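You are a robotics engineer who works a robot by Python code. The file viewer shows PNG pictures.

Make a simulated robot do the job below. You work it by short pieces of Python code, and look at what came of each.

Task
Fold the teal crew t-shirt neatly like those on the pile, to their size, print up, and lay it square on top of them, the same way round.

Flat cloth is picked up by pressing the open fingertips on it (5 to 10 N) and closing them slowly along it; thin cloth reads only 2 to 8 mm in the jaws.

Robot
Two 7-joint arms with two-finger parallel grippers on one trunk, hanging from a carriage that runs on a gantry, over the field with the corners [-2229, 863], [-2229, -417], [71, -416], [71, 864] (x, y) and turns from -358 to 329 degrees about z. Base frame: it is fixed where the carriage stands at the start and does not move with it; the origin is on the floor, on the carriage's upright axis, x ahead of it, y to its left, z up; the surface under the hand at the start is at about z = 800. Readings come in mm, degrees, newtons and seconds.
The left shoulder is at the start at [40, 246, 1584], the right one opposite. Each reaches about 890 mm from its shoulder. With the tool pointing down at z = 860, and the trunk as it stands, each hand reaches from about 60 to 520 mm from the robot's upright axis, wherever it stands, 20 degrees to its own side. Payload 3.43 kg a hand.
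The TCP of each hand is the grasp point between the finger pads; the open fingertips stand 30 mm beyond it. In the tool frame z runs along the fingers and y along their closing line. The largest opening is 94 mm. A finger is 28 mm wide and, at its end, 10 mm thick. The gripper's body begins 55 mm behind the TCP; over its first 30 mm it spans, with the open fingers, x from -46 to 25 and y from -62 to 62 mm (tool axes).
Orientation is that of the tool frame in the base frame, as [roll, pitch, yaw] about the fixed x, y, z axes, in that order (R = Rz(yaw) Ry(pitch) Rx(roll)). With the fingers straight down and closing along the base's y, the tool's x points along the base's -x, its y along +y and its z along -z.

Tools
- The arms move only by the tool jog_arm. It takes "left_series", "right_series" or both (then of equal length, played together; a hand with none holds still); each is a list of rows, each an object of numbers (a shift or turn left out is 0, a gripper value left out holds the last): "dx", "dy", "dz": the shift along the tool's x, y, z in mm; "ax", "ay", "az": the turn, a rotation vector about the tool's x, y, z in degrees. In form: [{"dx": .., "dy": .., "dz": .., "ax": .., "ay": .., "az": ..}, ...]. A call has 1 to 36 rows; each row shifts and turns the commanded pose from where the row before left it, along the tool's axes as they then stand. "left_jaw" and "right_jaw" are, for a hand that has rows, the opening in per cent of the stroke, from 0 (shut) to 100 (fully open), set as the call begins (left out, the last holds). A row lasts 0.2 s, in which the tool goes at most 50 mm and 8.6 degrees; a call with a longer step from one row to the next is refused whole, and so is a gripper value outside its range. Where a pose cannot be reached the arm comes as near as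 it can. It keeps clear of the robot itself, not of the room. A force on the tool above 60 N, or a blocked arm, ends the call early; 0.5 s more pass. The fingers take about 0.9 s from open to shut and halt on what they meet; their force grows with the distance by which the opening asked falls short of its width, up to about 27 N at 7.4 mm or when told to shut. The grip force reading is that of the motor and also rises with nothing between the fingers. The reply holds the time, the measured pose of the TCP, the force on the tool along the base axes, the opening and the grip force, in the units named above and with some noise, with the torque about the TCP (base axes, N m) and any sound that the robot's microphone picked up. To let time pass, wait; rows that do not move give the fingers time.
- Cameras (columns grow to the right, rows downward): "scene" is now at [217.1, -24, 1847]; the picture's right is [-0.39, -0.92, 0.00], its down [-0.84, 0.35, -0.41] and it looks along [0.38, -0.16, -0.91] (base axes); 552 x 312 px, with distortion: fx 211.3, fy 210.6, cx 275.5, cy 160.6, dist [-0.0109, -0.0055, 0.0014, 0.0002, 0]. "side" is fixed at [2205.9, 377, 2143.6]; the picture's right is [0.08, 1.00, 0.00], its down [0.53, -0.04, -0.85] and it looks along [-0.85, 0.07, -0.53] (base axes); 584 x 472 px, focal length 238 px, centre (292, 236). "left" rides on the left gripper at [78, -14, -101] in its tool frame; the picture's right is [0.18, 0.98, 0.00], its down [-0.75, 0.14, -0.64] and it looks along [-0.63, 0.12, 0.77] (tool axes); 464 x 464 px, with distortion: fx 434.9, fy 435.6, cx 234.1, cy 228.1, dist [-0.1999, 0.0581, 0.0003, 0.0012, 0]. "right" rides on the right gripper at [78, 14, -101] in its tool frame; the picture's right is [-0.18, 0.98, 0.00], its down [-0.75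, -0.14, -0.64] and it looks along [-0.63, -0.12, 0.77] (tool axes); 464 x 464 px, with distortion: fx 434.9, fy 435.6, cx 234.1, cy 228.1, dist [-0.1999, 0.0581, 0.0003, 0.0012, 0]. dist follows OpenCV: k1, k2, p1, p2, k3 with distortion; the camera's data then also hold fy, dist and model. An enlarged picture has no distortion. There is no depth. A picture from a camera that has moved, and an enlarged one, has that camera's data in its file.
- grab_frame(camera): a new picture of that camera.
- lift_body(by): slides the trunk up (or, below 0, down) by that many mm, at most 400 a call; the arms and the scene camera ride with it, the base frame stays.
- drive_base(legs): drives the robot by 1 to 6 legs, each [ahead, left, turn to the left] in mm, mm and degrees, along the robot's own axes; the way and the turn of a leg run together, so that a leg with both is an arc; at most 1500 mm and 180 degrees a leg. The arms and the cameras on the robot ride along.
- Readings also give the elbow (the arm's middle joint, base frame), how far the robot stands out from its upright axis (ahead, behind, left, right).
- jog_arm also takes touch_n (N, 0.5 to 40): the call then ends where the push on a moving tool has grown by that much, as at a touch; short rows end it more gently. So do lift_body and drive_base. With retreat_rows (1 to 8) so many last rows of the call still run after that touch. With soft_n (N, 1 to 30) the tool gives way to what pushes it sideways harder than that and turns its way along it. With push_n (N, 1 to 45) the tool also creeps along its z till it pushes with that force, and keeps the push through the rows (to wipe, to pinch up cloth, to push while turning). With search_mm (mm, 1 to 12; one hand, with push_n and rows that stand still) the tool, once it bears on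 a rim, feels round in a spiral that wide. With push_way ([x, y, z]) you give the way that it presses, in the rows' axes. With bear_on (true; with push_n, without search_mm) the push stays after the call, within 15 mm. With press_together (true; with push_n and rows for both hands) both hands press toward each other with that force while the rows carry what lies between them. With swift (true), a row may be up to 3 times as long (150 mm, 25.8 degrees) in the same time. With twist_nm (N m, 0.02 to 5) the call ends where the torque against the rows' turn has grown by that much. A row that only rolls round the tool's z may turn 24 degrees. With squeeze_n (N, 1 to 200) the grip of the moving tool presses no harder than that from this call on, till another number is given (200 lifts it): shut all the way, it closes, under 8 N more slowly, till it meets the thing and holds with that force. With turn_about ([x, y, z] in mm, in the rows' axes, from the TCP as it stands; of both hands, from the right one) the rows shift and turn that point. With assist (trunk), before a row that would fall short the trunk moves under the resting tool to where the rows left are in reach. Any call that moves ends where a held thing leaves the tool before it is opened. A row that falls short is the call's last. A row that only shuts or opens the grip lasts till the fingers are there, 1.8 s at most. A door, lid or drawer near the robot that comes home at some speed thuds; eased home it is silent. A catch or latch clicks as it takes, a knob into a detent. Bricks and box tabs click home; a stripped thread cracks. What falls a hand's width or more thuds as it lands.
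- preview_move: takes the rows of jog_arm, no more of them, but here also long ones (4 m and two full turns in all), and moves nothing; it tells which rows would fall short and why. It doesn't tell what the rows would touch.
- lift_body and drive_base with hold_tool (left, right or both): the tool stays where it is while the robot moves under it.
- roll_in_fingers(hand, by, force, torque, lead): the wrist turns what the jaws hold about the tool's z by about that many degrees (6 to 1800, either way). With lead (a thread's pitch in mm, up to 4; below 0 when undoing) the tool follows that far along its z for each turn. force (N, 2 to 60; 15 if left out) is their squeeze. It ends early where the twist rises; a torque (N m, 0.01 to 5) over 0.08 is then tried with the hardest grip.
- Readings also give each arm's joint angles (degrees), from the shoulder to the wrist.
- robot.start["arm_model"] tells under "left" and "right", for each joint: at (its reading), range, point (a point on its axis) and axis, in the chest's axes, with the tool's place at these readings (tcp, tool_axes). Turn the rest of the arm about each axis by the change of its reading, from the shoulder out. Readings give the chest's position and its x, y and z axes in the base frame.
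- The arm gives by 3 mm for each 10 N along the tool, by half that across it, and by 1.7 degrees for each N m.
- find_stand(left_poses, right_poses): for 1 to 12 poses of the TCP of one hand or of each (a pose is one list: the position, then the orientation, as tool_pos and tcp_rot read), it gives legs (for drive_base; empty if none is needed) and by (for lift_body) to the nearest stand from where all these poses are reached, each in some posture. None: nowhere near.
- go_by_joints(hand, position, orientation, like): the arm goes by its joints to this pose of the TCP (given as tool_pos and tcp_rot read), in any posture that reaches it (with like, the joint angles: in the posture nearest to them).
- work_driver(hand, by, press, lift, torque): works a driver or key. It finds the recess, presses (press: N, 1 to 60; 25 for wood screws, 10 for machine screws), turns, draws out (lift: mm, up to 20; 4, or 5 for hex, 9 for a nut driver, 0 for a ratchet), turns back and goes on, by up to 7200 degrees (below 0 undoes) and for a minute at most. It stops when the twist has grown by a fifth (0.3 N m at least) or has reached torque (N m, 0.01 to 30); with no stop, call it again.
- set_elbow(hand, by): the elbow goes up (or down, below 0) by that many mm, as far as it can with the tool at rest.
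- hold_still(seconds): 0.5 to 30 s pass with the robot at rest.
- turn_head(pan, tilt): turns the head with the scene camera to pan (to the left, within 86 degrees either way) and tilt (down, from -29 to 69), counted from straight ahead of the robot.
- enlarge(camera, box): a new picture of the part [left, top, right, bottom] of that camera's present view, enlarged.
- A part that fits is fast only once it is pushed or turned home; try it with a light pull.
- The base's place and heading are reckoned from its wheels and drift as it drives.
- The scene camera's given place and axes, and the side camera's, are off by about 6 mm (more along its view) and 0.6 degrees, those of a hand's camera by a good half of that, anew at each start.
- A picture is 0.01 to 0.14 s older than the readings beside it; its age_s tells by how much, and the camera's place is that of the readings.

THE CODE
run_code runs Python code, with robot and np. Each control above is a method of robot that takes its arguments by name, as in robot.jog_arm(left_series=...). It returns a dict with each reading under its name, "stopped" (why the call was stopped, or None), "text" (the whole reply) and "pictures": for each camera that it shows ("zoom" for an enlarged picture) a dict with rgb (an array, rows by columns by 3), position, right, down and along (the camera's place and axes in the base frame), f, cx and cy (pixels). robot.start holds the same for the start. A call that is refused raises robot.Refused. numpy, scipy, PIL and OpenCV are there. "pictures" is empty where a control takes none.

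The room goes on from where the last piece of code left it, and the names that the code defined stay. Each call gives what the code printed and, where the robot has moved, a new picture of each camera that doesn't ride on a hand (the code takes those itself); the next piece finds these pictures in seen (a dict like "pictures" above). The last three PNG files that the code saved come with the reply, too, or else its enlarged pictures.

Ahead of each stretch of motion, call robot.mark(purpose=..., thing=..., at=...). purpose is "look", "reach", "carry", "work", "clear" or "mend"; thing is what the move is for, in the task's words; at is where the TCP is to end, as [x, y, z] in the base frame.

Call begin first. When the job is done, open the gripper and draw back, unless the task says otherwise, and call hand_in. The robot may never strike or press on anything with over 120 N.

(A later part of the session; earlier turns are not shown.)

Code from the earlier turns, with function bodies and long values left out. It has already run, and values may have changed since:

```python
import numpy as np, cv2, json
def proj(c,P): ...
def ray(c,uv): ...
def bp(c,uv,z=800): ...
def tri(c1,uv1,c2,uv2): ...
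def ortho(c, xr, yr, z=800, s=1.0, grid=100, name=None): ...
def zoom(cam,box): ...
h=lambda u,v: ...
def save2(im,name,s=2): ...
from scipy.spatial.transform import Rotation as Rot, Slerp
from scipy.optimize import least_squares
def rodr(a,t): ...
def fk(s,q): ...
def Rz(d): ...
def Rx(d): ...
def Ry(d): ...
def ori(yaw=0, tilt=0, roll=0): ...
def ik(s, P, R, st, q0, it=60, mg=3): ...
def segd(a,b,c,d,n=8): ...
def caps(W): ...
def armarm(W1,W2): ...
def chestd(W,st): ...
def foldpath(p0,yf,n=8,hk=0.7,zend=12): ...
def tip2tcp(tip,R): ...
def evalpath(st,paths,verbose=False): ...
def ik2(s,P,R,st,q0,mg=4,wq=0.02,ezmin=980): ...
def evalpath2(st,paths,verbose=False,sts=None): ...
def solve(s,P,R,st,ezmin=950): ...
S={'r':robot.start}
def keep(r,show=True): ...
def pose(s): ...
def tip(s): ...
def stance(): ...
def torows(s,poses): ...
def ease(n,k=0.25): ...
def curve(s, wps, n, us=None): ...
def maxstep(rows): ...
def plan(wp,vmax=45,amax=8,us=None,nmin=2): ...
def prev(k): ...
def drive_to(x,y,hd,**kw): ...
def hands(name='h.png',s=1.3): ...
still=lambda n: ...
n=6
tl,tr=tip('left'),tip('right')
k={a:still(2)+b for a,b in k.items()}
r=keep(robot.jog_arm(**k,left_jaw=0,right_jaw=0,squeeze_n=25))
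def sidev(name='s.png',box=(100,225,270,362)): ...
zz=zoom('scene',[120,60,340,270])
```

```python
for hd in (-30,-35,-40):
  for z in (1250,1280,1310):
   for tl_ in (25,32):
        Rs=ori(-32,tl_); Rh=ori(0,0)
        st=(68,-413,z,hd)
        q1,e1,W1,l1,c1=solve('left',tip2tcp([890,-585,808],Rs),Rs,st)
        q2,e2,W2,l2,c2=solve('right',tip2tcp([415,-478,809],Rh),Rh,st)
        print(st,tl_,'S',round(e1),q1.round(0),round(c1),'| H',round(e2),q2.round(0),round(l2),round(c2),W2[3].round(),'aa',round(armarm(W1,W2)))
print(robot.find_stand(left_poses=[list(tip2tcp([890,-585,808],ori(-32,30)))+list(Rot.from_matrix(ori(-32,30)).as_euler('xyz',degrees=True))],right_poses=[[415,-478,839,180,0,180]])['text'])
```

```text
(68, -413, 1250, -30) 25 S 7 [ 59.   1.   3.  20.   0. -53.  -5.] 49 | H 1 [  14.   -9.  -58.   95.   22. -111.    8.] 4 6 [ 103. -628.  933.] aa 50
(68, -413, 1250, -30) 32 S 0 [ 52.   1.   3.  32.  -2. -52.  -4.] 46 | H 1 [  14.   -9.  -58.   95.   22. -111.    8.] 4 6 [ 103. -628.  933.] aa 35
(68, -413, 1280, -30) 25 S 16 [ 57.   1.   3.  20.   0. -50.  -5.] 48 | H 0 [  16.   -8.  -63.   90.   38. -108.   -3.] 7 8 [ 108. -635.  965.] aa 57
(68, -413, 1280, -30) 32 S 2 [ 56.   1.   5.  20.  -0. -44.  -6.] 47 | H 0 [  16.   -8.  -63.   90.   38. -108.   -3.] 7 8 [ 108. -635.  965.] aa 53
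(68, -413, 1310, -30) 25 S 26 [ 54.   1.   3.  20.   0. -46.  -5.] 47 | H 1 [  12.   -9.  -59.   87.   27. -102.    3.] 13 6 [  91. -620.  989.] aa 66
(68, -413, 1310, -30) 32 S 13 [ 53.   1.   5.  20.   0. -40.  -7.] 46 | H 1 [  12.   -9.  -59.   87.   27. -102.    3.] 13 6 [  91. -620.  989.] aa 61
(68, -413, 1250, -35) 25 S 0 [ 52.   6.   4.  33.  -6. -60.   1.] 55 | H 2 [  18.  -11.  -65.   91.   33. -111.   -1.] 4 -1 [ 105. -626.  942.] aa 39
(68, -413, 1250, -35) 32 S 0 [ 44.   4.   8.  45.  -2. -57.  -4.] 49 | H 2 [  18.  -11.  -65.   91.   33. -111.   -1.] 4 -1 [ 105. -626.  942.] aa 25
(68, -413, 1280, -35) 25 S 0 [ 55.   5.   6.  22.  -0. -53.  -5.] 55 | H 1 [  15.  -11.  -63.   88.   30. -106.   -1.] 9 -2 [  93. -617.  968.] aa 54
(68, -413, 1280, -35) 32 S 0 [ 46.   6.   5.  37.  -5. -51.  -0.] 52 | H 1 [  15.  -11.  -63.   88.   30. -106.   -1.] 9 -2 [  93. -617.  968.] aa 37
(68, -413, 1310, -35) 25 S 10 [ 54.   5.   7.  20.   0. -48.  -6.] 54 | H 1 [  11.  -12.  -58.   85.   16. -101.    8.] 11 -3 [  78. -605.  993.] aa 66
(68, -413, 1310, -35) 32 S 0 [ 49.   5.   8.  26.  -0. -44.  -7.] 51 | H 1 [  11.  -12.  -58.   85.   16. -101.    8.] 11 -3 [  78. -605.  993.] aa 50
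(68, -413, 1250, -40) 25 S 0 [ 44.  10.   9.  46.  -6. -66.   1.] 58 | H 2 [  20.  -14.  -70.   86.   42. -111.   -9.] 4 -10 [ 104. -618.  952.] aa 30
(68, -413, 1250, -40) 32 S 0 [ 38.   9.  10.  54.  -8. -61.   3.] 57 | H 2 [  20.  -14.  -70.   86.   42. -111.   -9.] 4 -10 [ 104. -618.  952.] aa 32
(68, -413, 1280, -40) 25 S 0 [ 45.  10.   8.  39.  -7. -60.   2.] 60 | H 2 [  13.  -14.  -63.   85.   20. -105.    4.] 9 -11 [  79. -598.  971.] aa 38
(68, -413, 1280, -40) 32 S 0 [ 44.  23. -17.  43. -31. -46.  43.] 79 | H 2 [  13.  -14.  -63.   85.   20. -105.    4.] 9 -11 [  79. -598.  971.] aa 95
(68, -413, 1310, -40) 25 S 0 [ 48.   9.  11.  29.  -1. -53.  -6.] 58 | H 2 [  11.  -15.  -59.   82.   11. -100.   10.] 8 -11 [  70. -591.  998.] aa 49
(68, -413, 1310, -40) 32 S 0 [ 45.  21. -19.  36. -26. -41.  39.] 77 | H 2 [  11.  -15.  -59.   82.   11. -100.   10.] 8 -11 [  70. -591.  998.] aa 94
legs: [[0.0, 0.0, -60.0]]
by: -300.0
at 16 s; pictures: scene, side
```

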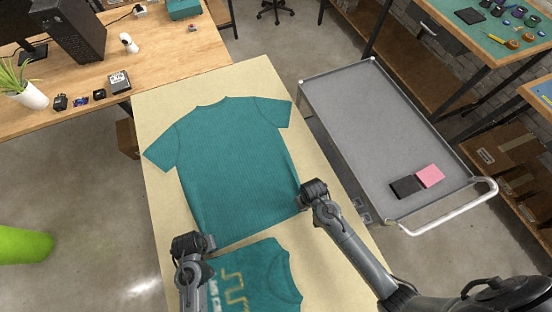

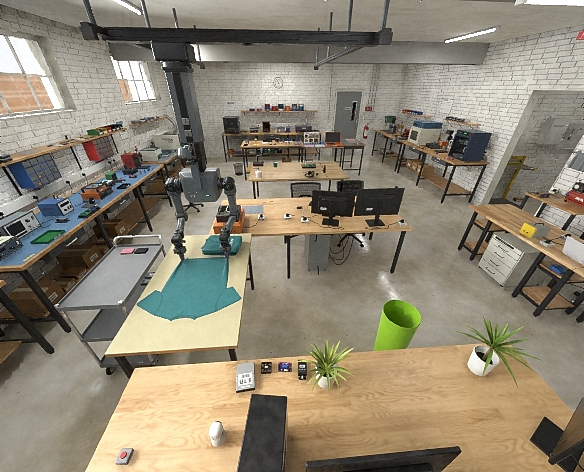

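```python
def xfer(T,R,stA,stB):
    # pose that rides from stance stA to (T,R) at stance stB
    C=Rz(stA[3]-stB[3]); return C@(np.asarray(T,float)-np.array(stB[:3]))+np.array(stA[:3]),C@R
ST1=(67,-412,1275,-35)
T,Rt=xfer([868,-588,865],ori(-32,30),stance(),ST1); print(T)
tl=tip('left')
rel=[{'dy':5.0}]*4
P,R=pose('left')
S0=S['r']; S['r']=dict(S0); S['r']['left_tool_pos']=list(P+R@np.array([0,20,0]))
k=plan({'left':[([tl[0]+8,tl[1]+22,870],ori(0,2)),(T,Rt)]})
S['r']=S0
k={'left_series':rel+k['left_series']}
prev(k)
robot.mark(purpose='reach',thing='teal crew t-shirt (right sleeve cuff)',at=[865,-583,835])
r=keep(robot.jog_arm(**k,left_jaw=56))
sv=sidev()
zz=zoom('scene',[120,60,340,270]); ortho(zz,(300,1200),(-700,150),z=802,s=1,name='o2.png');
```

```text
[822.77279507  38.65819251 994.5       ]
rows 23 every row is in reach
stopped: None t 21.3 base [67.8, -281.3, 0.4] chest [66.4, -278.8, 1404.5]
  left tip [822.4  39.3 994.5] rot [179.7, 29.7, -176.6] F [-0.4, -0.6, -0.6] w 53.0 g 0.0 q [ 42.   2.   6.  55.   2. -67.  -6.] el [354.0, -14.0, 1173.0]
  right tip [ 414.5 -478.4  808.7] rot [-180.0, -0.4, -179.8] F [1.1, 0.6, 0.3] w 4.2 g 26.8 q [-13.   2. -10. 102.   8. -89.   2.] el [60.0, -532.0, 1068.0]
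at 21 s; pictures: scene, side, s.png, o2.png
```

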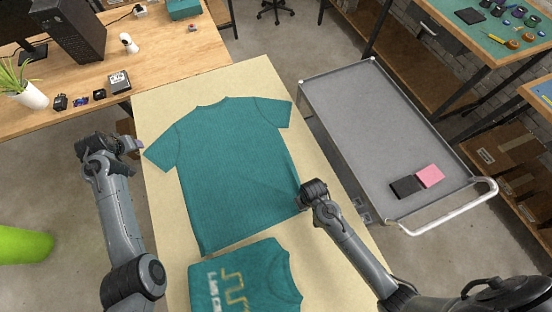

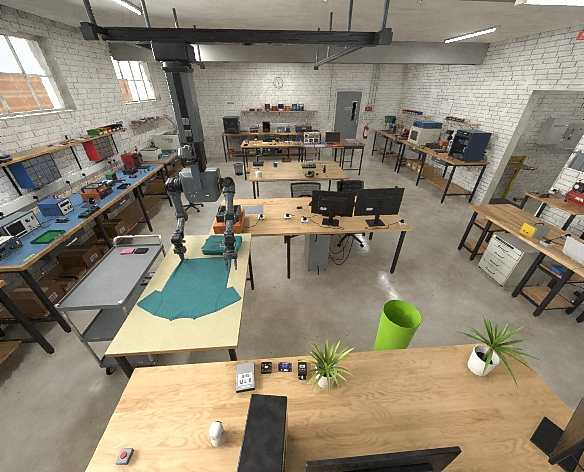

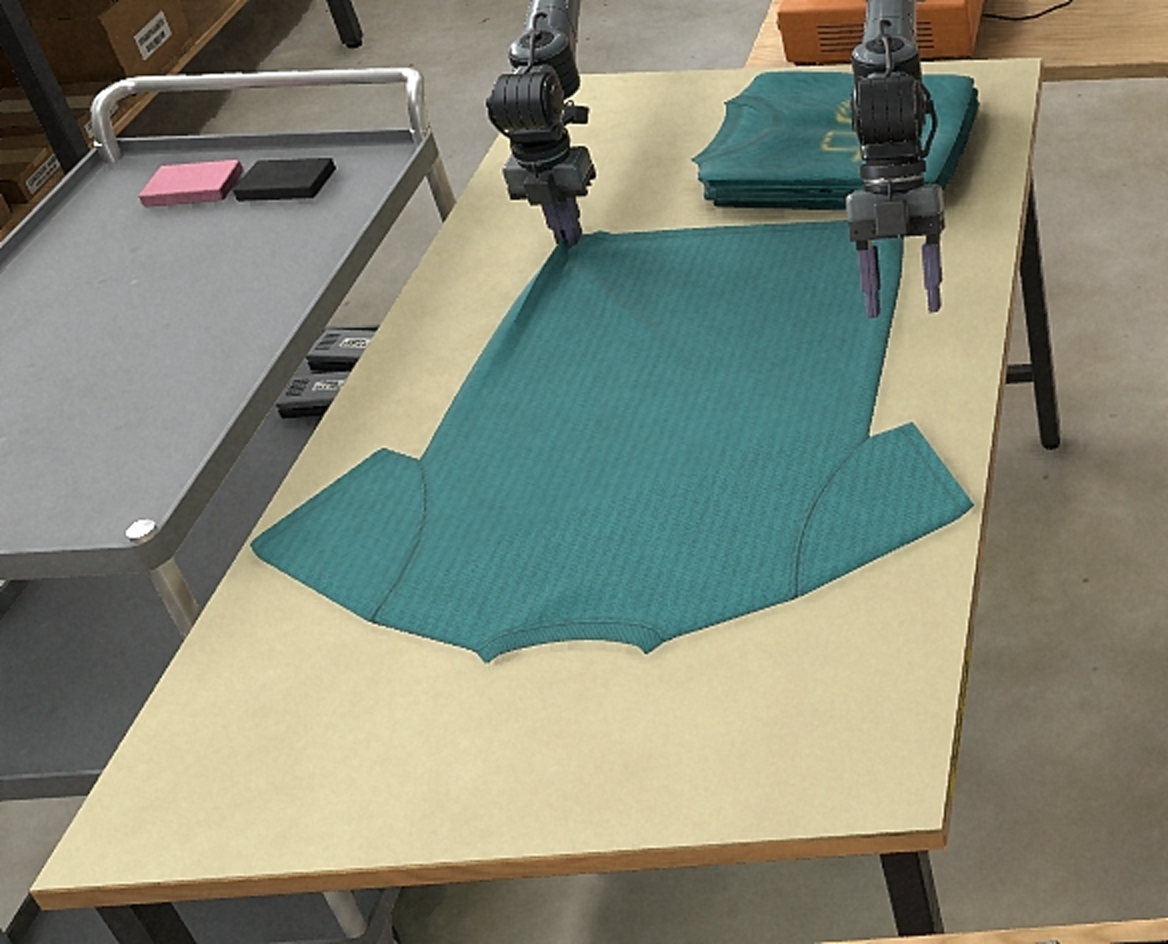

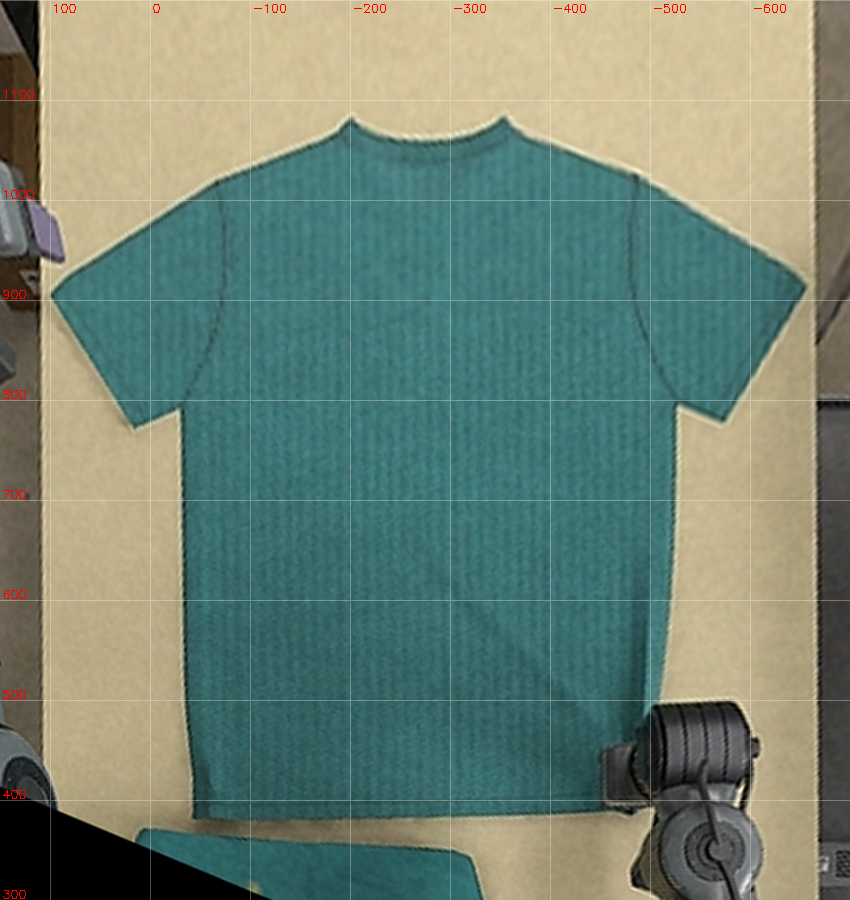

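```python
r=keep(drive_to(ST1[0],ST1[1],ST1[3],hold_tool='right')); print(stance()); print(r['text'][:200])
```

```text
stopped: None t 25.2 base [52.9, -361.4, -22.0] chest [51.3, -359.2, 1404.5]
  left tip [ 871.4 -352.8  994. ] rot [179.7, 29.7, 161.0] F [-0.5, -1.3, 1.3] w 53.0 g 0.0 q [ 42.   2.   6.  55.   2. -67.  -6.] el [418.0, -224.0, 1173.0]
  right tip [ 414.7 -477.6  808.2] rot [-179.6, -0.4, -179.9] F [0.5, -0.4, 1.0] w 4.2 g 27.2 q [  6.  -5. -40.  79.   7. -88.  11.] el [72.0, -577.0, 1074.0]
(51.3, -359.2, 1404.5, np.float64(-22.202504244753598))
clock: 25.2
left_tool_pos: [857.3, -348.1, 1020.1]
left_tcp_rot: [179.7, 29.7, 161.0]
left_ft_force: [-0.5, -1.3, 1.3]
left_wrist_torque: [0.1, 0.22, 0.11]
left_grip_width: 53.0
left_grasp_force: 0.0
at 25 s; pictures: scene, side
```

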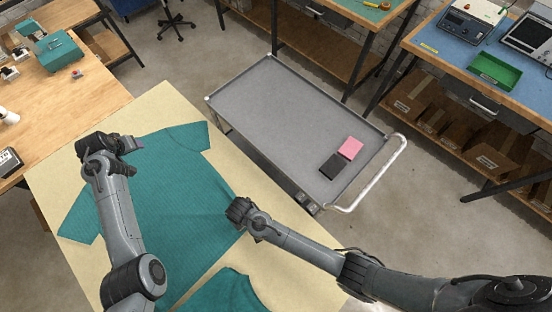

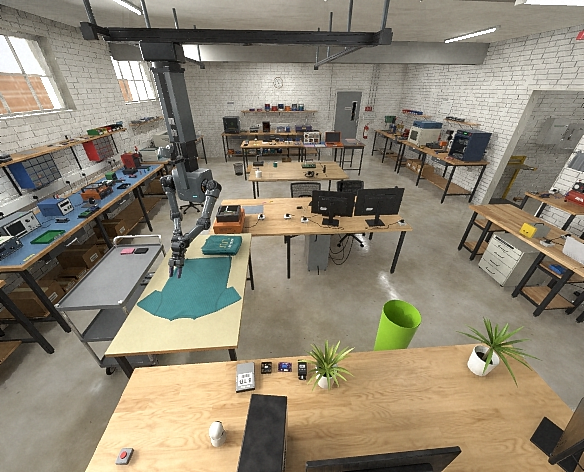

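```python
print(r['text']); print([k for k in r.keys()])
```

```text
clock: 25.2
left_tool_pos: [857.3, -348.1, 1020.1]
left_tcp_rot: [179.7, 29.7, 161.0]
left_ft_force: [-0.5, -1.3, 1.3]
left_wrist_torque: [0.1, 0.22, 0.11]
left_grip_width: 53.0
left_grasp_force: 0.0
left_joint angles: [41.8, 2.5, 6.4, 55.1, 2.3, -67.2, -6.1]
left_elbow: [418.0, -224.0, 1173.0]
right_tool_pos: [414.9, -477.4, 838.2]
right_tcp_rot: [-179.6, -0.4, -179.9]
right_ft_force: [0.5, -0.4, 1.0]
right_wrist_torque: [0.13, 0.06, -0.04]
right_grip_width: 4.2
right_grasp_force: 27.2
right_joint angles: [6.4, -5.4, -39.8, 79.3, 7.1, -88.2, 10.7]
right_elbow: [72.0, -577.0, 1074.0]
trunk travel left (down, up): [-558.0, 223.0]
robot x, y, heading: [52.9, -361.4, -22.0]
stands out: [770.0, 90.0, 360.0, 310.0]
chest position: [51.3, -359.2, 1404.5]
chest axes: [[0.9259, -0.3779, 0.0], [0.3779, 0.9259, -0.0001], [0.0, 0.0001, 1.0]]
head pan, tilt: [-22.8, 65.9]
cut short: leg 1
['stopped', 'text', 'clock', 'left_tool_pos', 'left_tcp_rot', 'left_ft_force', 'left_wrist_torque', 'left_grip_width', 'left_grasp_force', 'left_joint angles', 'left_elbow', 'right_tool_pos', 'right_tcp_rot', 'right_ft_force', 'right_wrist_torque', 'right_grip_width', 'right_grasp_force', 'right_joint angles', 'right_elbow', 'trunk travel left (down, up)', 'robot x, y, heading', 'stands out', 'chest position', 'chest axes', 'head pan, tilt', 'cut short', 'pictures']
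at 25 s; pictures: none, as the robot has not moved
```

```python
def prev_at(stB,wp,n=12):
    st=stance(); k={}
    for s,w in wp.items():
        k[s+'_series']=torows(s,curve(s,[xfer(T,R,st,stB) for T,R in w],n))
    return prev(k)
tr=tip('right')
for stB in [(67,-412,1404,-35),(67,-412,1275,-35),(67,-412,1275,-30),(67,-380,1275,-40),(67,-350,1250,-45)]:
    print(stB); prev_at(stB,{'right':[(tr,ori())],'left':[([890,-585,808],ori(-32,30))]})
```

```text
(67, -412, 1404, -35)
rows 12 left hand would fall short: row 8, 9, 10, 11, 12 (row 8: the arm is stretched; short by 20.0 mm and 0.0 degrees; the last pose is in reach with the trunk moved by -100.0 mm; with assist the robot looks for a place from which the rows are in reach)
(67, -412, 1275, -35)
rows 12 every row is in reach
(67, -412, 1275, -30)
rows 12 left hand would fall short: row 12 (row 12: the arm is stretched; short by 4.0 mm and 0.0 degrees; the last pose is in reach with the trunk moved by -50.0 mm; with assist the robot looks for a place from which the rows are in reach)
(67, -380, 1275, -40)
rows 12 every row is in reach
(67, -350, 1250, -45)
rows 12 every row is in reach
at 25 s; pictures: scene, side
```

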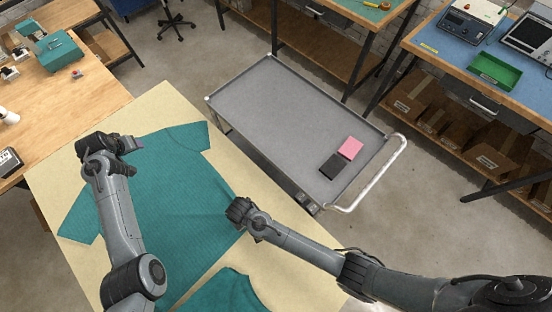

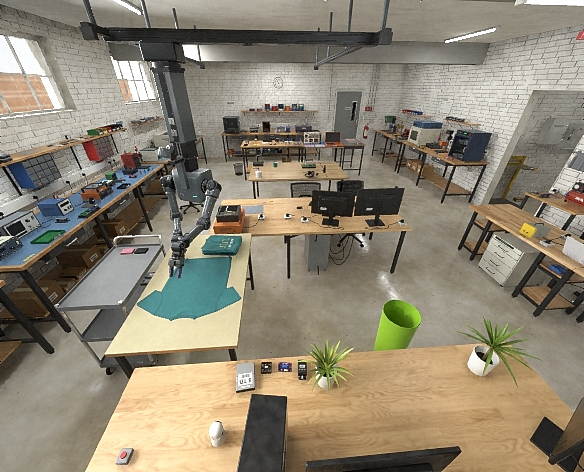

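```python
def leg(x,y,hd,st=None):
    st=st or stance(); th=np.radians(hd-st[3]); d=(Rz(st[3]).T@np.array([x-st[0],y-st[1],0]))[:2]
    if abs(th)>1e-4:
        V=np.array([[np.sin(th),-(1-np.cos(th))],[1-np.cos(th),np.sin(th)]])/th; d=np.linalg.solve(V,d)
    return [float(d[0]),float(d[1]),float(hd-st[3])]
def drive_to(x,y,hd,**kw):
    r=robot.drive_base(legs=[leg(x,y,hd)],**kw)
    if 'cut short' in r: print('CUT',r['cut short'])
    return r
r=keep(drive_to(66,-395,-38,hold_tool='right')); print(stance())
if 'cut short' not in r:
    r=keep(robot.lift_body(by=-130,hold_tool='right')); print(stance(), r['text'][-120:])
    r=keep(robot.turn_head(pan=25,tilt=60),False)
```

```text
CUT leg 1
stopped: None t 26.9 base [56.3, -369.8, -27.7] chest [58.1, -371.5, 1404.5]
  left tip [ 875.  -445.6  994.1] rot [179.7, 29.7, 155.4] F [-0.5, -1.2, -0.9] w 53.0 g 0.0 q [ 42.   2.   6.  55.   2. -67.  -6.] el [437.0, -273.0, 1173.0]
  right tip [ 415.2 -477.8  808.3] rot [-179.7, -0.3, 179.9] F [0.4, 1.1, 0.3] w 4.2 g 26.6 q [  8.  -8. -45.  75.   7. -87.  11.] el [72.0, -577.0, 1079.0]
(58.1, -371.5, 1404.5, np.float64(-27.833527000435947))
at 27 s; pictures: scene, side
```

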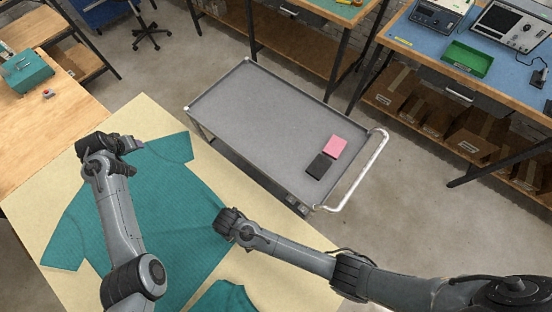

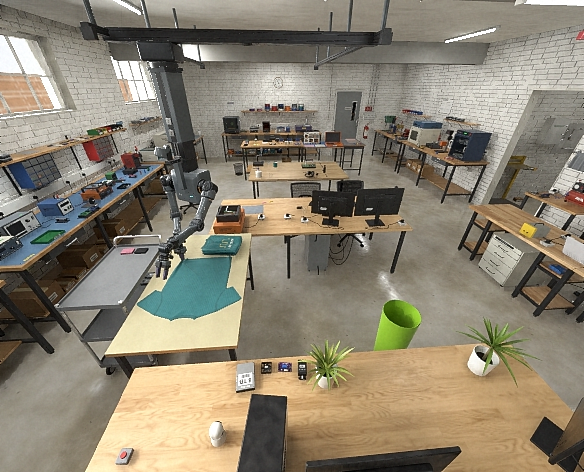

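```python
def swivel(s,P,R,st,q0,dzs):
    C=Rz(st[3]); p=C.T@(np.asarray(P,float)-np.array(st[:3])); Rc=C.T@R; q=np.array(q0,float)
    for j3 in dzs:
        def f(x):
            qq=np.r_[x[:2],j3,x[2:]]; t,Rt,_,_=fk(s,qq); return np.r_[p-t,200*Rot.from_matrix(Rc@Rt.T).as_rotvec()]
        x=least_squares(f,np.r_[q[:2],q[3:]]); q=np.r_[x.x[:2],j3,x.x[2:]]
        t,Rt,pts,_=fk(s,q); W=(C@np.vstack([pts,t]).T).T+np.array(st[:3])
        print(q.round(0),round(x.cost**.5,1),'elbow',W[3].round(),'chest',round(chestd(W,st)))
P,R=pose('right'); q=S['r']['right_joint angles']
print('now'); swivel('right',P,R,stance(),q,[-45,-50,-55,-60,-65,-70,-75,-80])
print('target high'); swivel('right',P,R,(66,-395,1404,-38),q,[-50,-55,-60,-65,-70,-75,-80,-85])
print('target'); swivel('right',P,R,(66,-395,1275,-38),q,[-55,-60,-65,-70,-75,-80,-85,-90])
print('low now'); swivel('right',P,R,(58,-371,1275,-28),q,[-50,-55,-60,-65,-70,-75,-80])
```

```text
now
[  8.  -8. -45.  75.   7. -87.  11.] 0.0 elbow [  72. -577. 1079.] chest 9
[  9. -12. -50.  72.  40. -86. -17.] 4.2 elbow [  82. -559. 1084.] chest -2
[ 10. -11. -55.  72.  45. -88. -17.] 12.0 elbow [  87. -565. 1085.] chest 0
[ 12. -10. -60.  71.  50. -89. -18.] 19.6 elbow [  93. -571. 1086.] chest 2
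[ 14. -10. -65.  71.  58. -91. -21.] 27.0 elbow [ 100. -576. 1088.] chest 3
[ 17. -10. -70.  68.  72. -96. -31.] 33.8 elbow [ 116. -578. 1095.] chest 0
[  33.  -26.  -75.   19.  143. -136. -104.] 17.0 elbow [ 208. -529. 1166.] chest -18
[  34.  -26.  -80.   20.  141. -139.  -99.] 15.7 elbow [ 207. -530. 1164.] chest -17
target high
[ 15. -14. -50.  64. -34. -84.  47.] 1.6 elbow [  93. -596. 1098.] chest -8
[ 24. -14. -55.  57. -57. -76.  73.] 0.0 elbow [ 127. -618. 1116.] chest -4
[ 28. -14. -60.  54. -63. -71.  83.] 0.0 elbow [ 144. -629. 1128.] chest 2
[ 32. -15. -65.  52. -67. -65.  90.] 0.0 elbow [ 157. -636. 1138.] chest 6
[ 35. -15. -70.  51. -69. -60.  96.] 0.0 elbow [ 168. -642. 1148.] chest 8
[ 38. -15. -75.  51. -70. -55. 100.] 0.0 elbow [ 178. -647. 1157.] chest 10
[ 41. -15. -80.  51. -70. -50. 104.] 0.0 elbow [ 187. -650. 1166.] chest 12
[ 44. -16. -85.  50. -70. -45. 108.] 0.0 elbow [ 195. -654. 1176.] chest 14
target
[  12.  -14.  -55.   88.    6. -106.   12.] 0.0 elbow [  76. -582.  962.] chest -8
[  14.  -13.  -60.   87.   21. -106.    2.] 0.0 elbow [  83. -592.  964.] chest -6
[  17.  -13.  -65.   85.   37. -107.   -8.] 0.0 elbow [  94. -601.  969.] chest -6
[  21.  -13.  -70.   82.   52. -109.  -19.] 0.0 elbow [ 109. -608.  977.] chest -5
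[  25.  -14.  -75.   79.   67. -112.  -29.] 0.0 elbow [ 127. -615.  987.] chest -4
[  29.  -15.  -80.   75.   79. -117.  -36.] 0.0 elbow [ 144. -621.  999.] chest 0
[  33.  -16.  -85.   72.   88. -122.  -42.] 0.0 elbow [ 160. -627. 1011.] chest 4
[  37.  -16.  -90.   69.   95. -128.  -45.] 0.0 elbow [ 174. -633. 1024.] chest 6
low now
[  12.   -6.  -50.   94.   16. -108.    7.] 0.0 elbow [  85. -595.  952.] chest 14
[  15.   -5.  -55.   93.   30. -109.   -2.] 0.0 elbow [  95. -607.  956.] chest 17
[  18.   -4.  -60.   92.   43. -110.  -10.] 0.0 elbow [ 108. -618.  961.] chest 20
[  22.   -4.  -65.   90.   55. -112.  -18.] 0.0 elbow [ 123. -628.  968.] chest 22
[  26.   -3.  -70.   88.   67. -115.  -24.] 0.0 elbow [ 140. -637.  977.] chest 26
[  30.   -3.  -75.   85.   76. -119.  -30.] 0.0 elbow [ 156. -645.  988.] chest 29
[  34.   -3.  -80.   83.   85. -123.  -34.] 0.0 elbow [ 172. -652. 1000.] chest 31
at 27 s; pictures: none, as the robot has not moved
```

```python
r=keep(robot.lift_body(by=-130,hold_tool='right')); print(stance(), r['text'][-80:])
if 'cut short' not in r and r['stopped'] is None:
    r=keep(drive_to(66,-395,-37,hold_tool='right')); print(stance())
    r=keep(robot.turn_head(pan=25,tilt=60),False)
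```

```text
stopped: None t 29.0 base [56.3, -369.8, -27.7] chest [58.1, -371.4, 1302.3]
  left tip [ 875.3 -445.6  893.1] rot [179.6, 29.8, 155.4] F [-0.7, -0.1, -0.5] w 53.0 g 0.0 q [ 42.   2.   6.  55.   2. -67.  -6.] el [437.0, -273.0, 1071.0]
  right tip [ 415.3 -477.6  809.1] rot [-179.7, -0.3, 179.9] F [1.2, 1.4, -0.7] w 4.2 g 27.0 q [   9.   -7.  -46.   92.    7. -104.   12.] el [75.0, -586.0, 977.0]
(58.1, -371.4, 1302.3, np.float64(-27.838593520339977)) , 0.0], [0.467, 0.8843, 0.0], [-0.0001, 0.0, 1.0]]
head pan, tilt: [-22.8, 65.9]
CUT leg 1
stopped: None t 30.1 base [62.3, -373.5, -29.9] chest [60.1, -376.2, 1302.3]
  left tip [ 874.  -479.7  892.2] rot [179.6, 29.7, 153.3] F [-0.5, -0.6, 0.0] w 53.0 g 0.1 q [ 42.   2.   6.  55.   2. -67.  -6.] el [442.0, -291.0, 1071.0]
  right tip [ 415.3 -476.7  808.4] rot [-179.8, -0.4, 179.6] F [-0.6, -1.2, 0.4] w 4.2 g 27.3 q [  10.   -8.  -48.   90.    7. -103.   12.] el [75.0, -585.0, 979.0]
(60.1, -376.2, 1302.3, np.float64(-29.913305843381362))
at 32 s; pictures: scene, side
```

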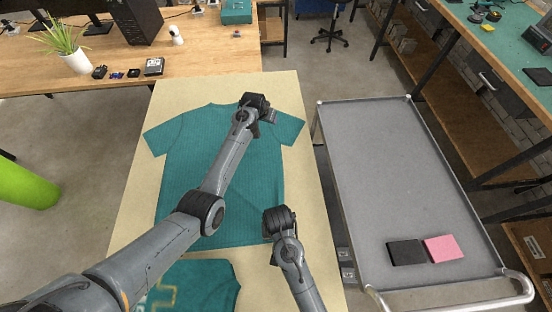

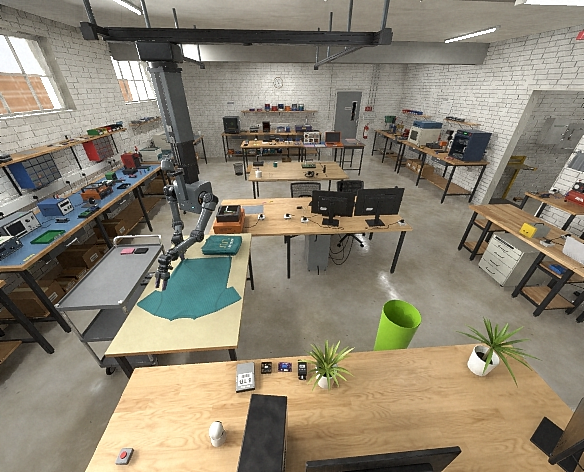

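```python
zz=zoom('scene',[130,80,330,260]); ortho(zz,(300,1200),(-700,150),z=802,s=1,name='o2.png');
L,Rr=hands()
ortho(L,(780,1100),(-700,-380),z=803,s=2.5,grid=20,name='o1.png')
st=stance(); tr=tip('right')
for dz in (0,-30,-55):
  for T,tl_ in [([873,-590,809],35),([860,-582,809],35),([873,-590,809],38)]:
    print(dz,T,tl_,end=' '); prev_at((st[0],st[1],st[2]+dz,st[3]),{'right':[(tr,ori())],'left':[(T,ori(-32,tl_))]},n=6)
```

```text
0 [873, -590, 809] 35 rows 6 left hand would fall short: row 5, 6 (row 5: the arm is stretched; short by 13.0 mm and 1.0 degrees; the last pose is in reach with the trunk moved by -50.0 mm; with assist the robot looks for a place from which the rows are in reach)
0 [860, -582, 809] 35 rows 6 every row is in reach
0 [873, -590, 809] 38 rows 6 left hand would fall short: row 5, 6 (row 5: the arm is stretched; short by 4.0 mm and 0.0 degrees; the last pose is in reach with the trunk moved by -50.0 mm; with assist the robot looks for a place from which the rows are in reach)
-30 [873, -590, 809] 35 rows 6 right hand would fall short: row 4, 5 (row 4: the arm would meet the robot's body; short by 5.0 mm and 0.0 degrees; another posture of the arm reaches the last pose; with assist the robot looks for a place from which the rows are in reach)
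-30 [860, -582, 809] 35 rows 6 right hand would fall short: row 4, 5 (row 4: the arm would meet the robot's body; short by 5.0 mm and 0.0 degrees; another posture of the arm reaches the last pose; with assist the robot looks for a place from which the rows are in reach)
-30 [873, -590, 809] 38 rows 6 right hand would fall short: row 4, 5 (row 4: the arm would meet the robot's body; short by 5.0 mm and 0.0 degrees; another posture of the arm reaches the last pose; with assist the robot looks for a place from which the rows are in reach)
-55 [873, -590, 809] 35 rows 6 right hand would fall short: row 3, 4, 5, 6 (row 3: the arm would meet the robot's body; short by 11.0 mm and 0.0 degrees; another posture of the arm reaches the last pose; with assist the robot looks for a place from which the rows are in reach)
-55 [860, -582, 809] 35 rows 6 right hand would fall short: row 3, 4, 5, 6 (row 3: the arm would meet the robot's body; short by 11.0 mm and 0.0 degrees; another posture of the arm reaches the last pose; with assist the robot looks for a place from which the rows are in reach)
-55 [873, -590, 809] 38 rows 6 right hand would fall short: row 3, 4, 5, 6 (row 3: the arm would meet the robot's body; short by 11.0 mm and 0.0 degrees; another posture of the arm reaches the last pose; with assist the robot looks for a place from which the rows are in reach)
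at 32 s; pictures: scene, side, o2.png, h.png, o1.png
```

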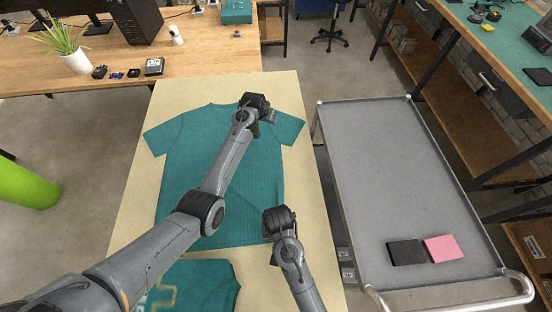

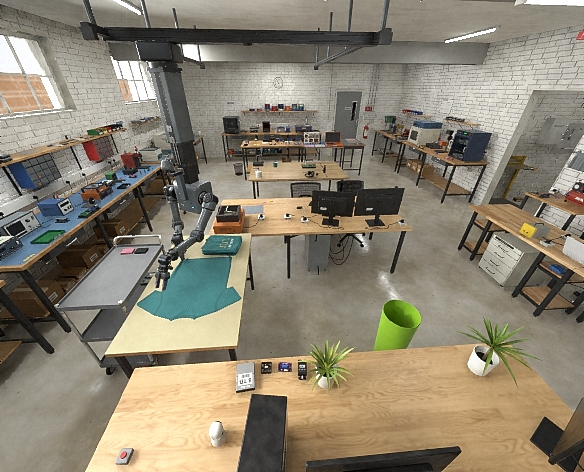

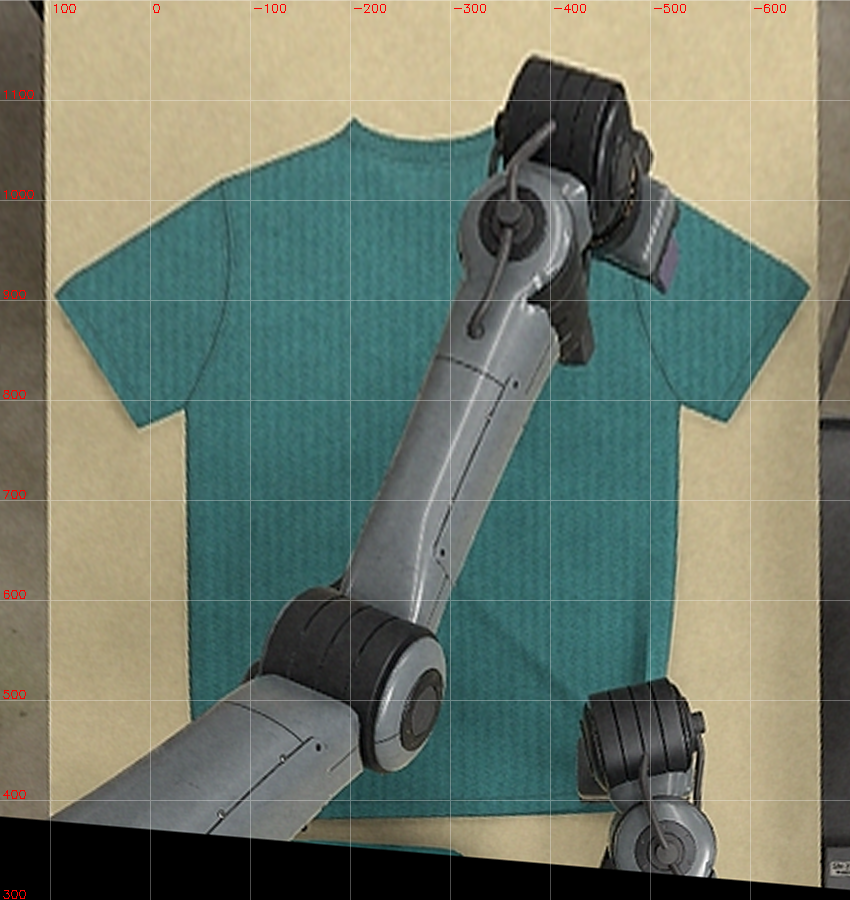

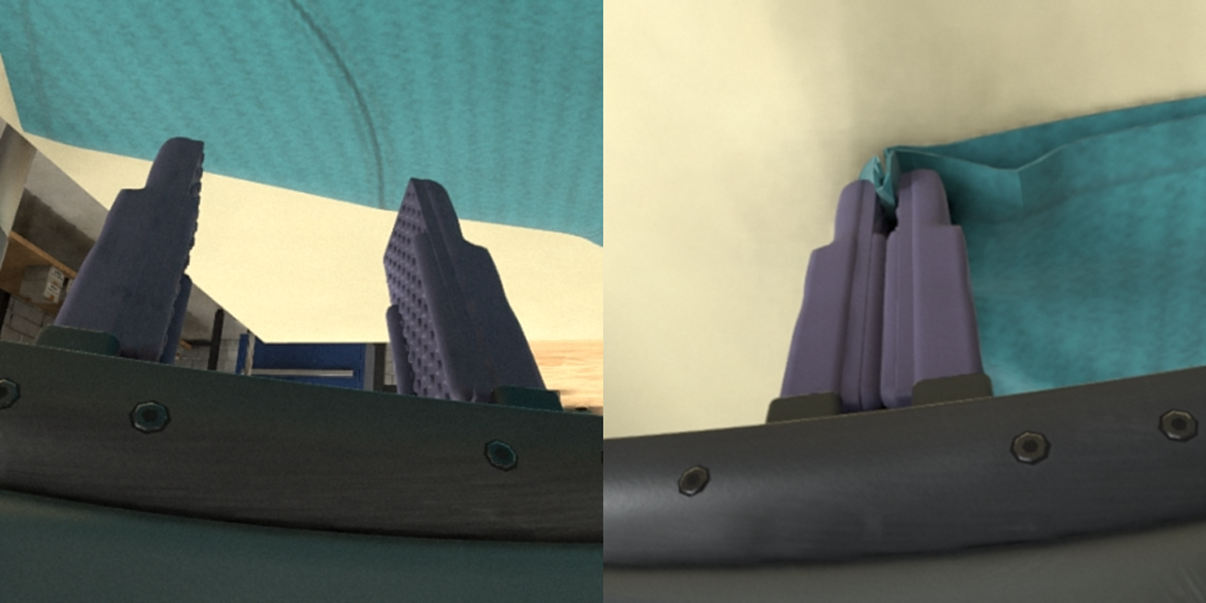

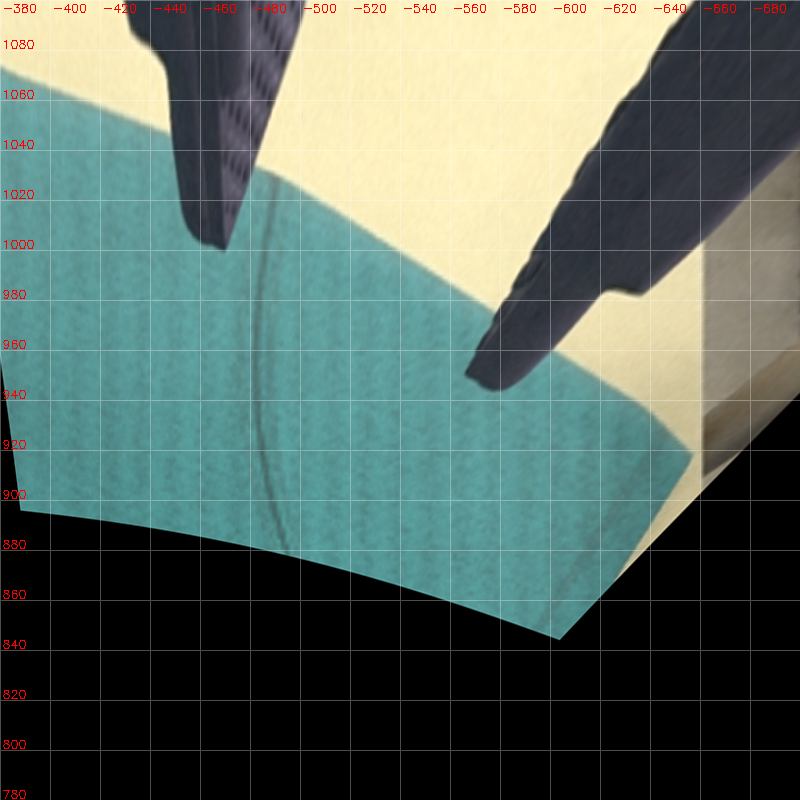

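```python
Rs=ori(-32,35)
k=plan({'left':[([864,-570,852],Rs),([858,-583,828],Rs)]},vmax=35)
prev(k)
robot.mark(purpose='reach',thing='teal crew t-shirt (right sleeve cuff)',at=list(tip2tcp([858,-583,810],Rs)))
r=keep(robot.jog_arm(**k))
L,Rr=hands()
im=ortho(L,(780,980),(-700,-500),z=804,s=4,grid=20,name='o1.png')
def feet(s):
    P,R=pose(s); w=S['r'][s+'_grip_width']; T=P+30*R[:,2]
    return [(T+sx*14*R[:,0]+sy*w/2*R[:,1]).round(1) for sy in (-1,1) for sx in (1,-1)]
print(feet('left'))
```

```text
rows 5 every row is in reach
stopped: None t 33.1 base [62.3, -373.5, -29.9] chest [60.0, -376.4, 1302.3]
  left tip [ 858.3 -582.9  828.6] rot [-180.0, 35.1, 148.2] F [0.8, -0.1, -1.2] w 53.0 g 0.1 q [ 50.  -3.   2.  28.   3. -43.  -5.] el [453.0, -336.0, 1110.0]
  right tip [ 415.3 -477.2  808.3] rot [-179.8, -0.4, 179.7] F [0.1, 0.4, -0.2] w 4.2 g 27.1 q [  10.   -8.  -48.   90.    7. -103.   12.] el [75.0, -585.0, 979.0]
[array([ 834.6, -599.4,  820.5]), array([ 854. , -611.4,  836.6]), array([ 862.5, -554.3,  820.5]), array([ 882. , -566.4,  836.6])]
at 33 s; pictures: scene, side, h.png, o1.png
```

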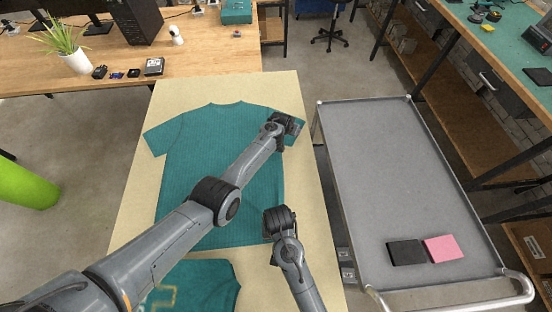

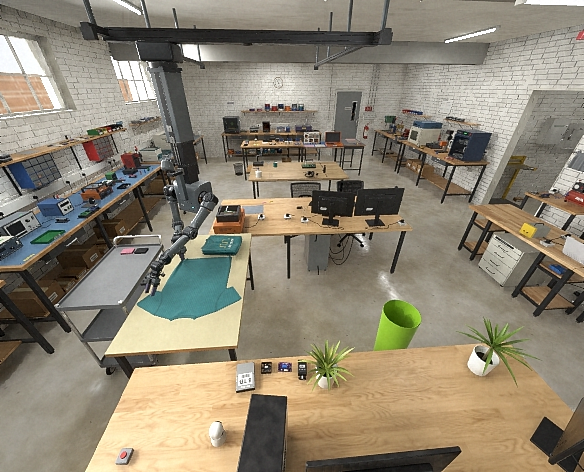

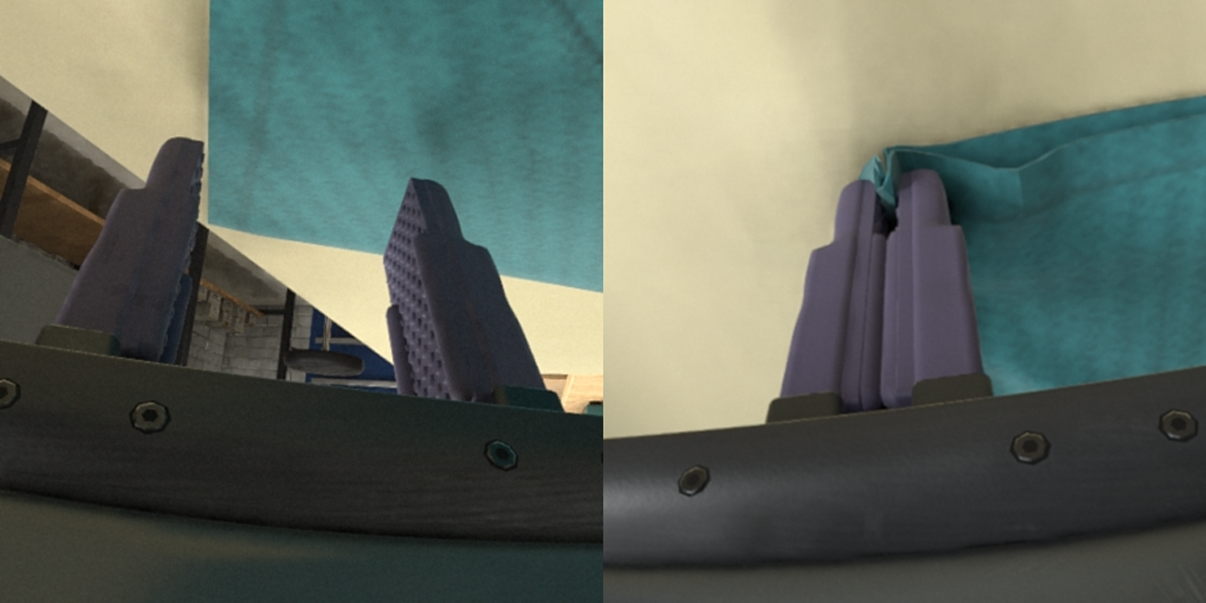

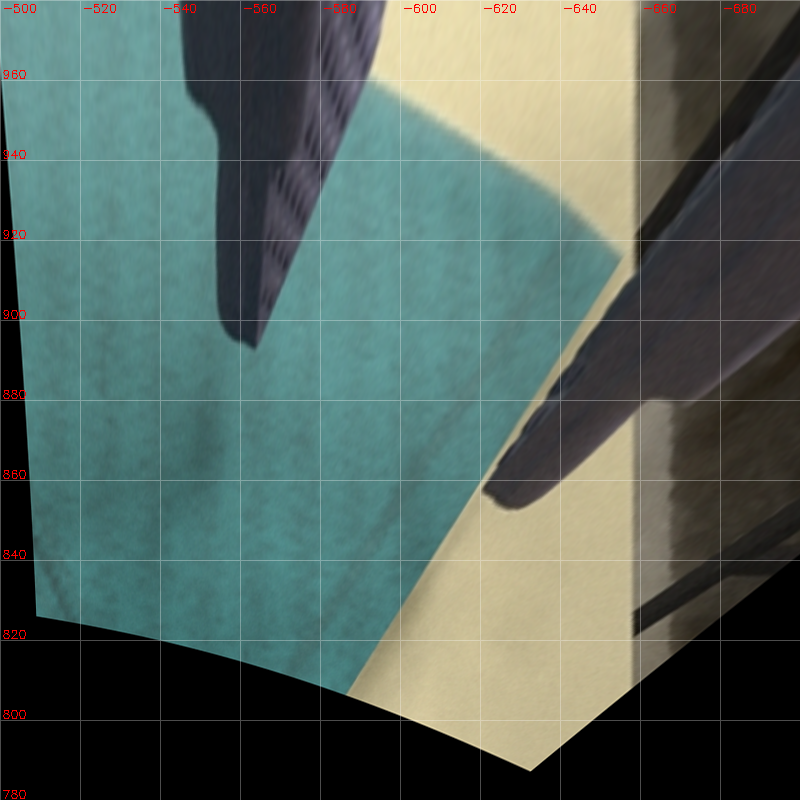

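```python
k=plan({'left':[([859,-581.5,814],Rs)]},vmax=10)
prev(k)
r=keep(robot.jog_arm(**k))
pw=[float(v) for v in Rs.T@np.array([0,0,-1.])]
r=keep(robot.jog_arm(left_series=still(6),push_n=7,push_way=pw)); print(feet('left'))
L,Rr=hands()
```

```text
rows 2 every row is in reach
stopped: None t 34.2 base [62.3, -373.5, -29.9] chest [60.0, -376.4, 1302.3]
  left tip [ 859.2 -581.4  813.5] rot [-179.9, 35.1, 148.2] F [-0.1, -0.2, 0.6] w 53.0 g 0.0 q [ 54.  -2.   2.  19.   2. -38.  -4.] el [465.0, -340.0, 1129.0]
  right tip [ 415.2 -477.4  808.3] rot [-179.7, -0.4, 179.6] F [0.2, 0.4, 0.7] w 4.2 g 27.2 q [  10.   -8.  -48.   90.    7. -103.   12.] el [75.0, -585.0, 979.0]
stopped: None t 35.2 base [62.3, -373.5, -29.9] chest [60.3, -376.5, 1302.4]
  left tip [ 859.9 -581.6  810.2] rot [-179.9, 35.3, 148.2] F [-1.2, -0.3, 6.4] w 53.0 g 0.1 q [ 56.  -2.   2.  16.   2. -36.  -4.] el [469.0, -341.0, 1137.0]
  right tip [ 415.7 -477.6  808.4] rot [-179.7, -0.4, 179.6] F [1.0, 0.8, 1.1] w 4.2 g 27.3 q [  10.   -8.  -48.   90.    7. -103.   12.] el [75.0, -585.0, 979.0]
[array([ 836.2, -598.1,  802.2]), array([ 855.6, -610.1,  818.3]), array([ 864.2, -553.1,  802.1]), array([ 883.6, -565.1,  818.3])]
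at 35 s; pictures: scene, side, h.png
```

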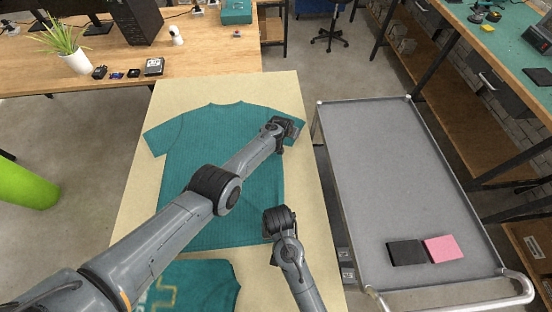

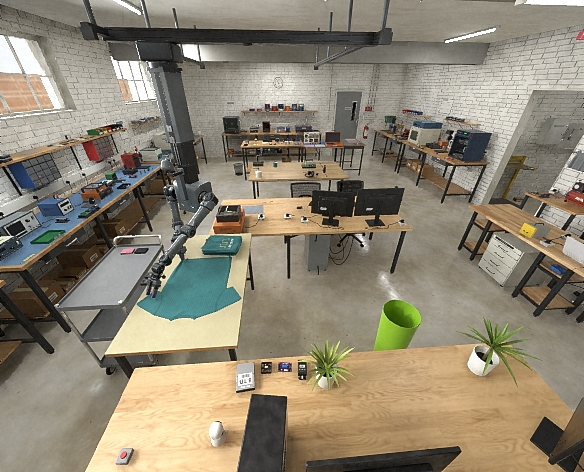

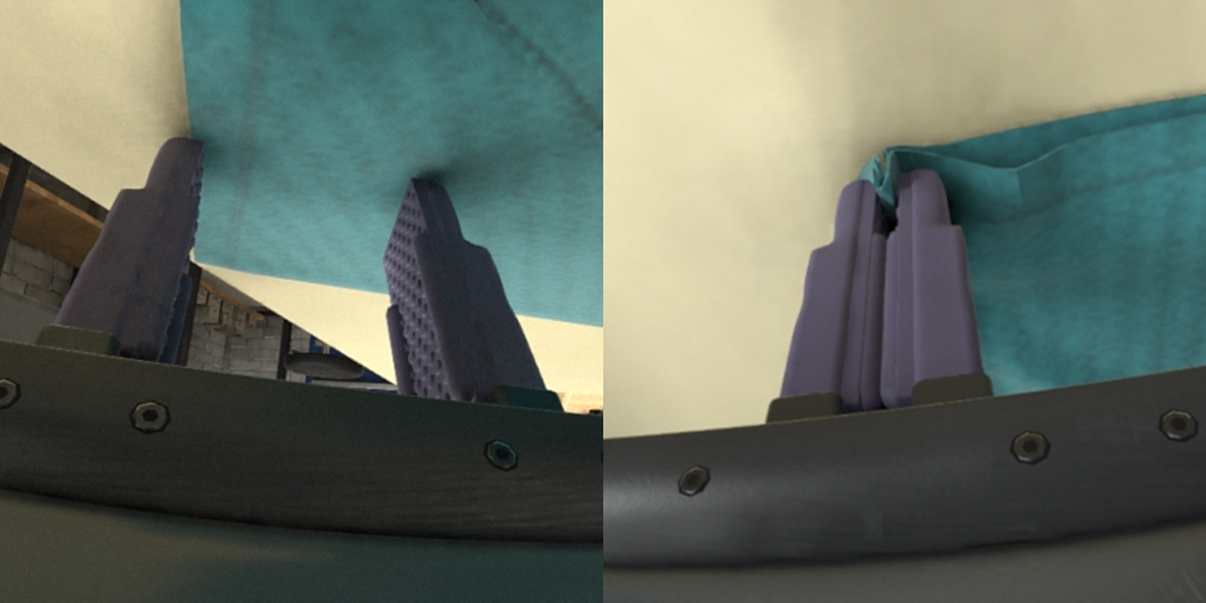

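```python
robot.mark(purpose='work',thing='teal crew t-shirt (pinch right cuff)',at=list(tip2tcp([872,-562,810],Rs)))
n=12
r=keep(robot.jog_arm(left_series=[{'dy':23/n}]*n,left_jaw=0,push_n=7,push_way=pw,squeeze_n=7)); print(feet('left'))
L,Rr=hands()
sv=sidev()
```

```text
stopped: None t 37.4 base [62.3, -373.5, -29.9] chest [60.6, -376.5, 1301.9]
  left tip [ 867.9 -571.2  810.1] rot [-179.7, 35.4, 148.0] F [-1.3, -1.7, 6.9] w 24.7 g 1.2 q [ 58.  -1.   2.  11.   0. -33.  -4.] el [479.0, -338.0, 1149.0]
  right tip [ 416.1 -477.6  808.4] rot [-179.7, -0.3, 179.6] F [1.6, 2.1, 0.8] w 4.2 g 26.9 q [  10.   -8.  -48.   90.    7. -103.   12.] el [75.0, -585.0, 979.0]
[array([ 851.6, -575.6,  802.1]), array([ 871. , -587.7,  818.3]), array([ 864.8, -554.7,  802. ]), array([ 884.1, -566.8,  818.2])]
at 38 s; pictures: scene, side, h.png, s.png
```

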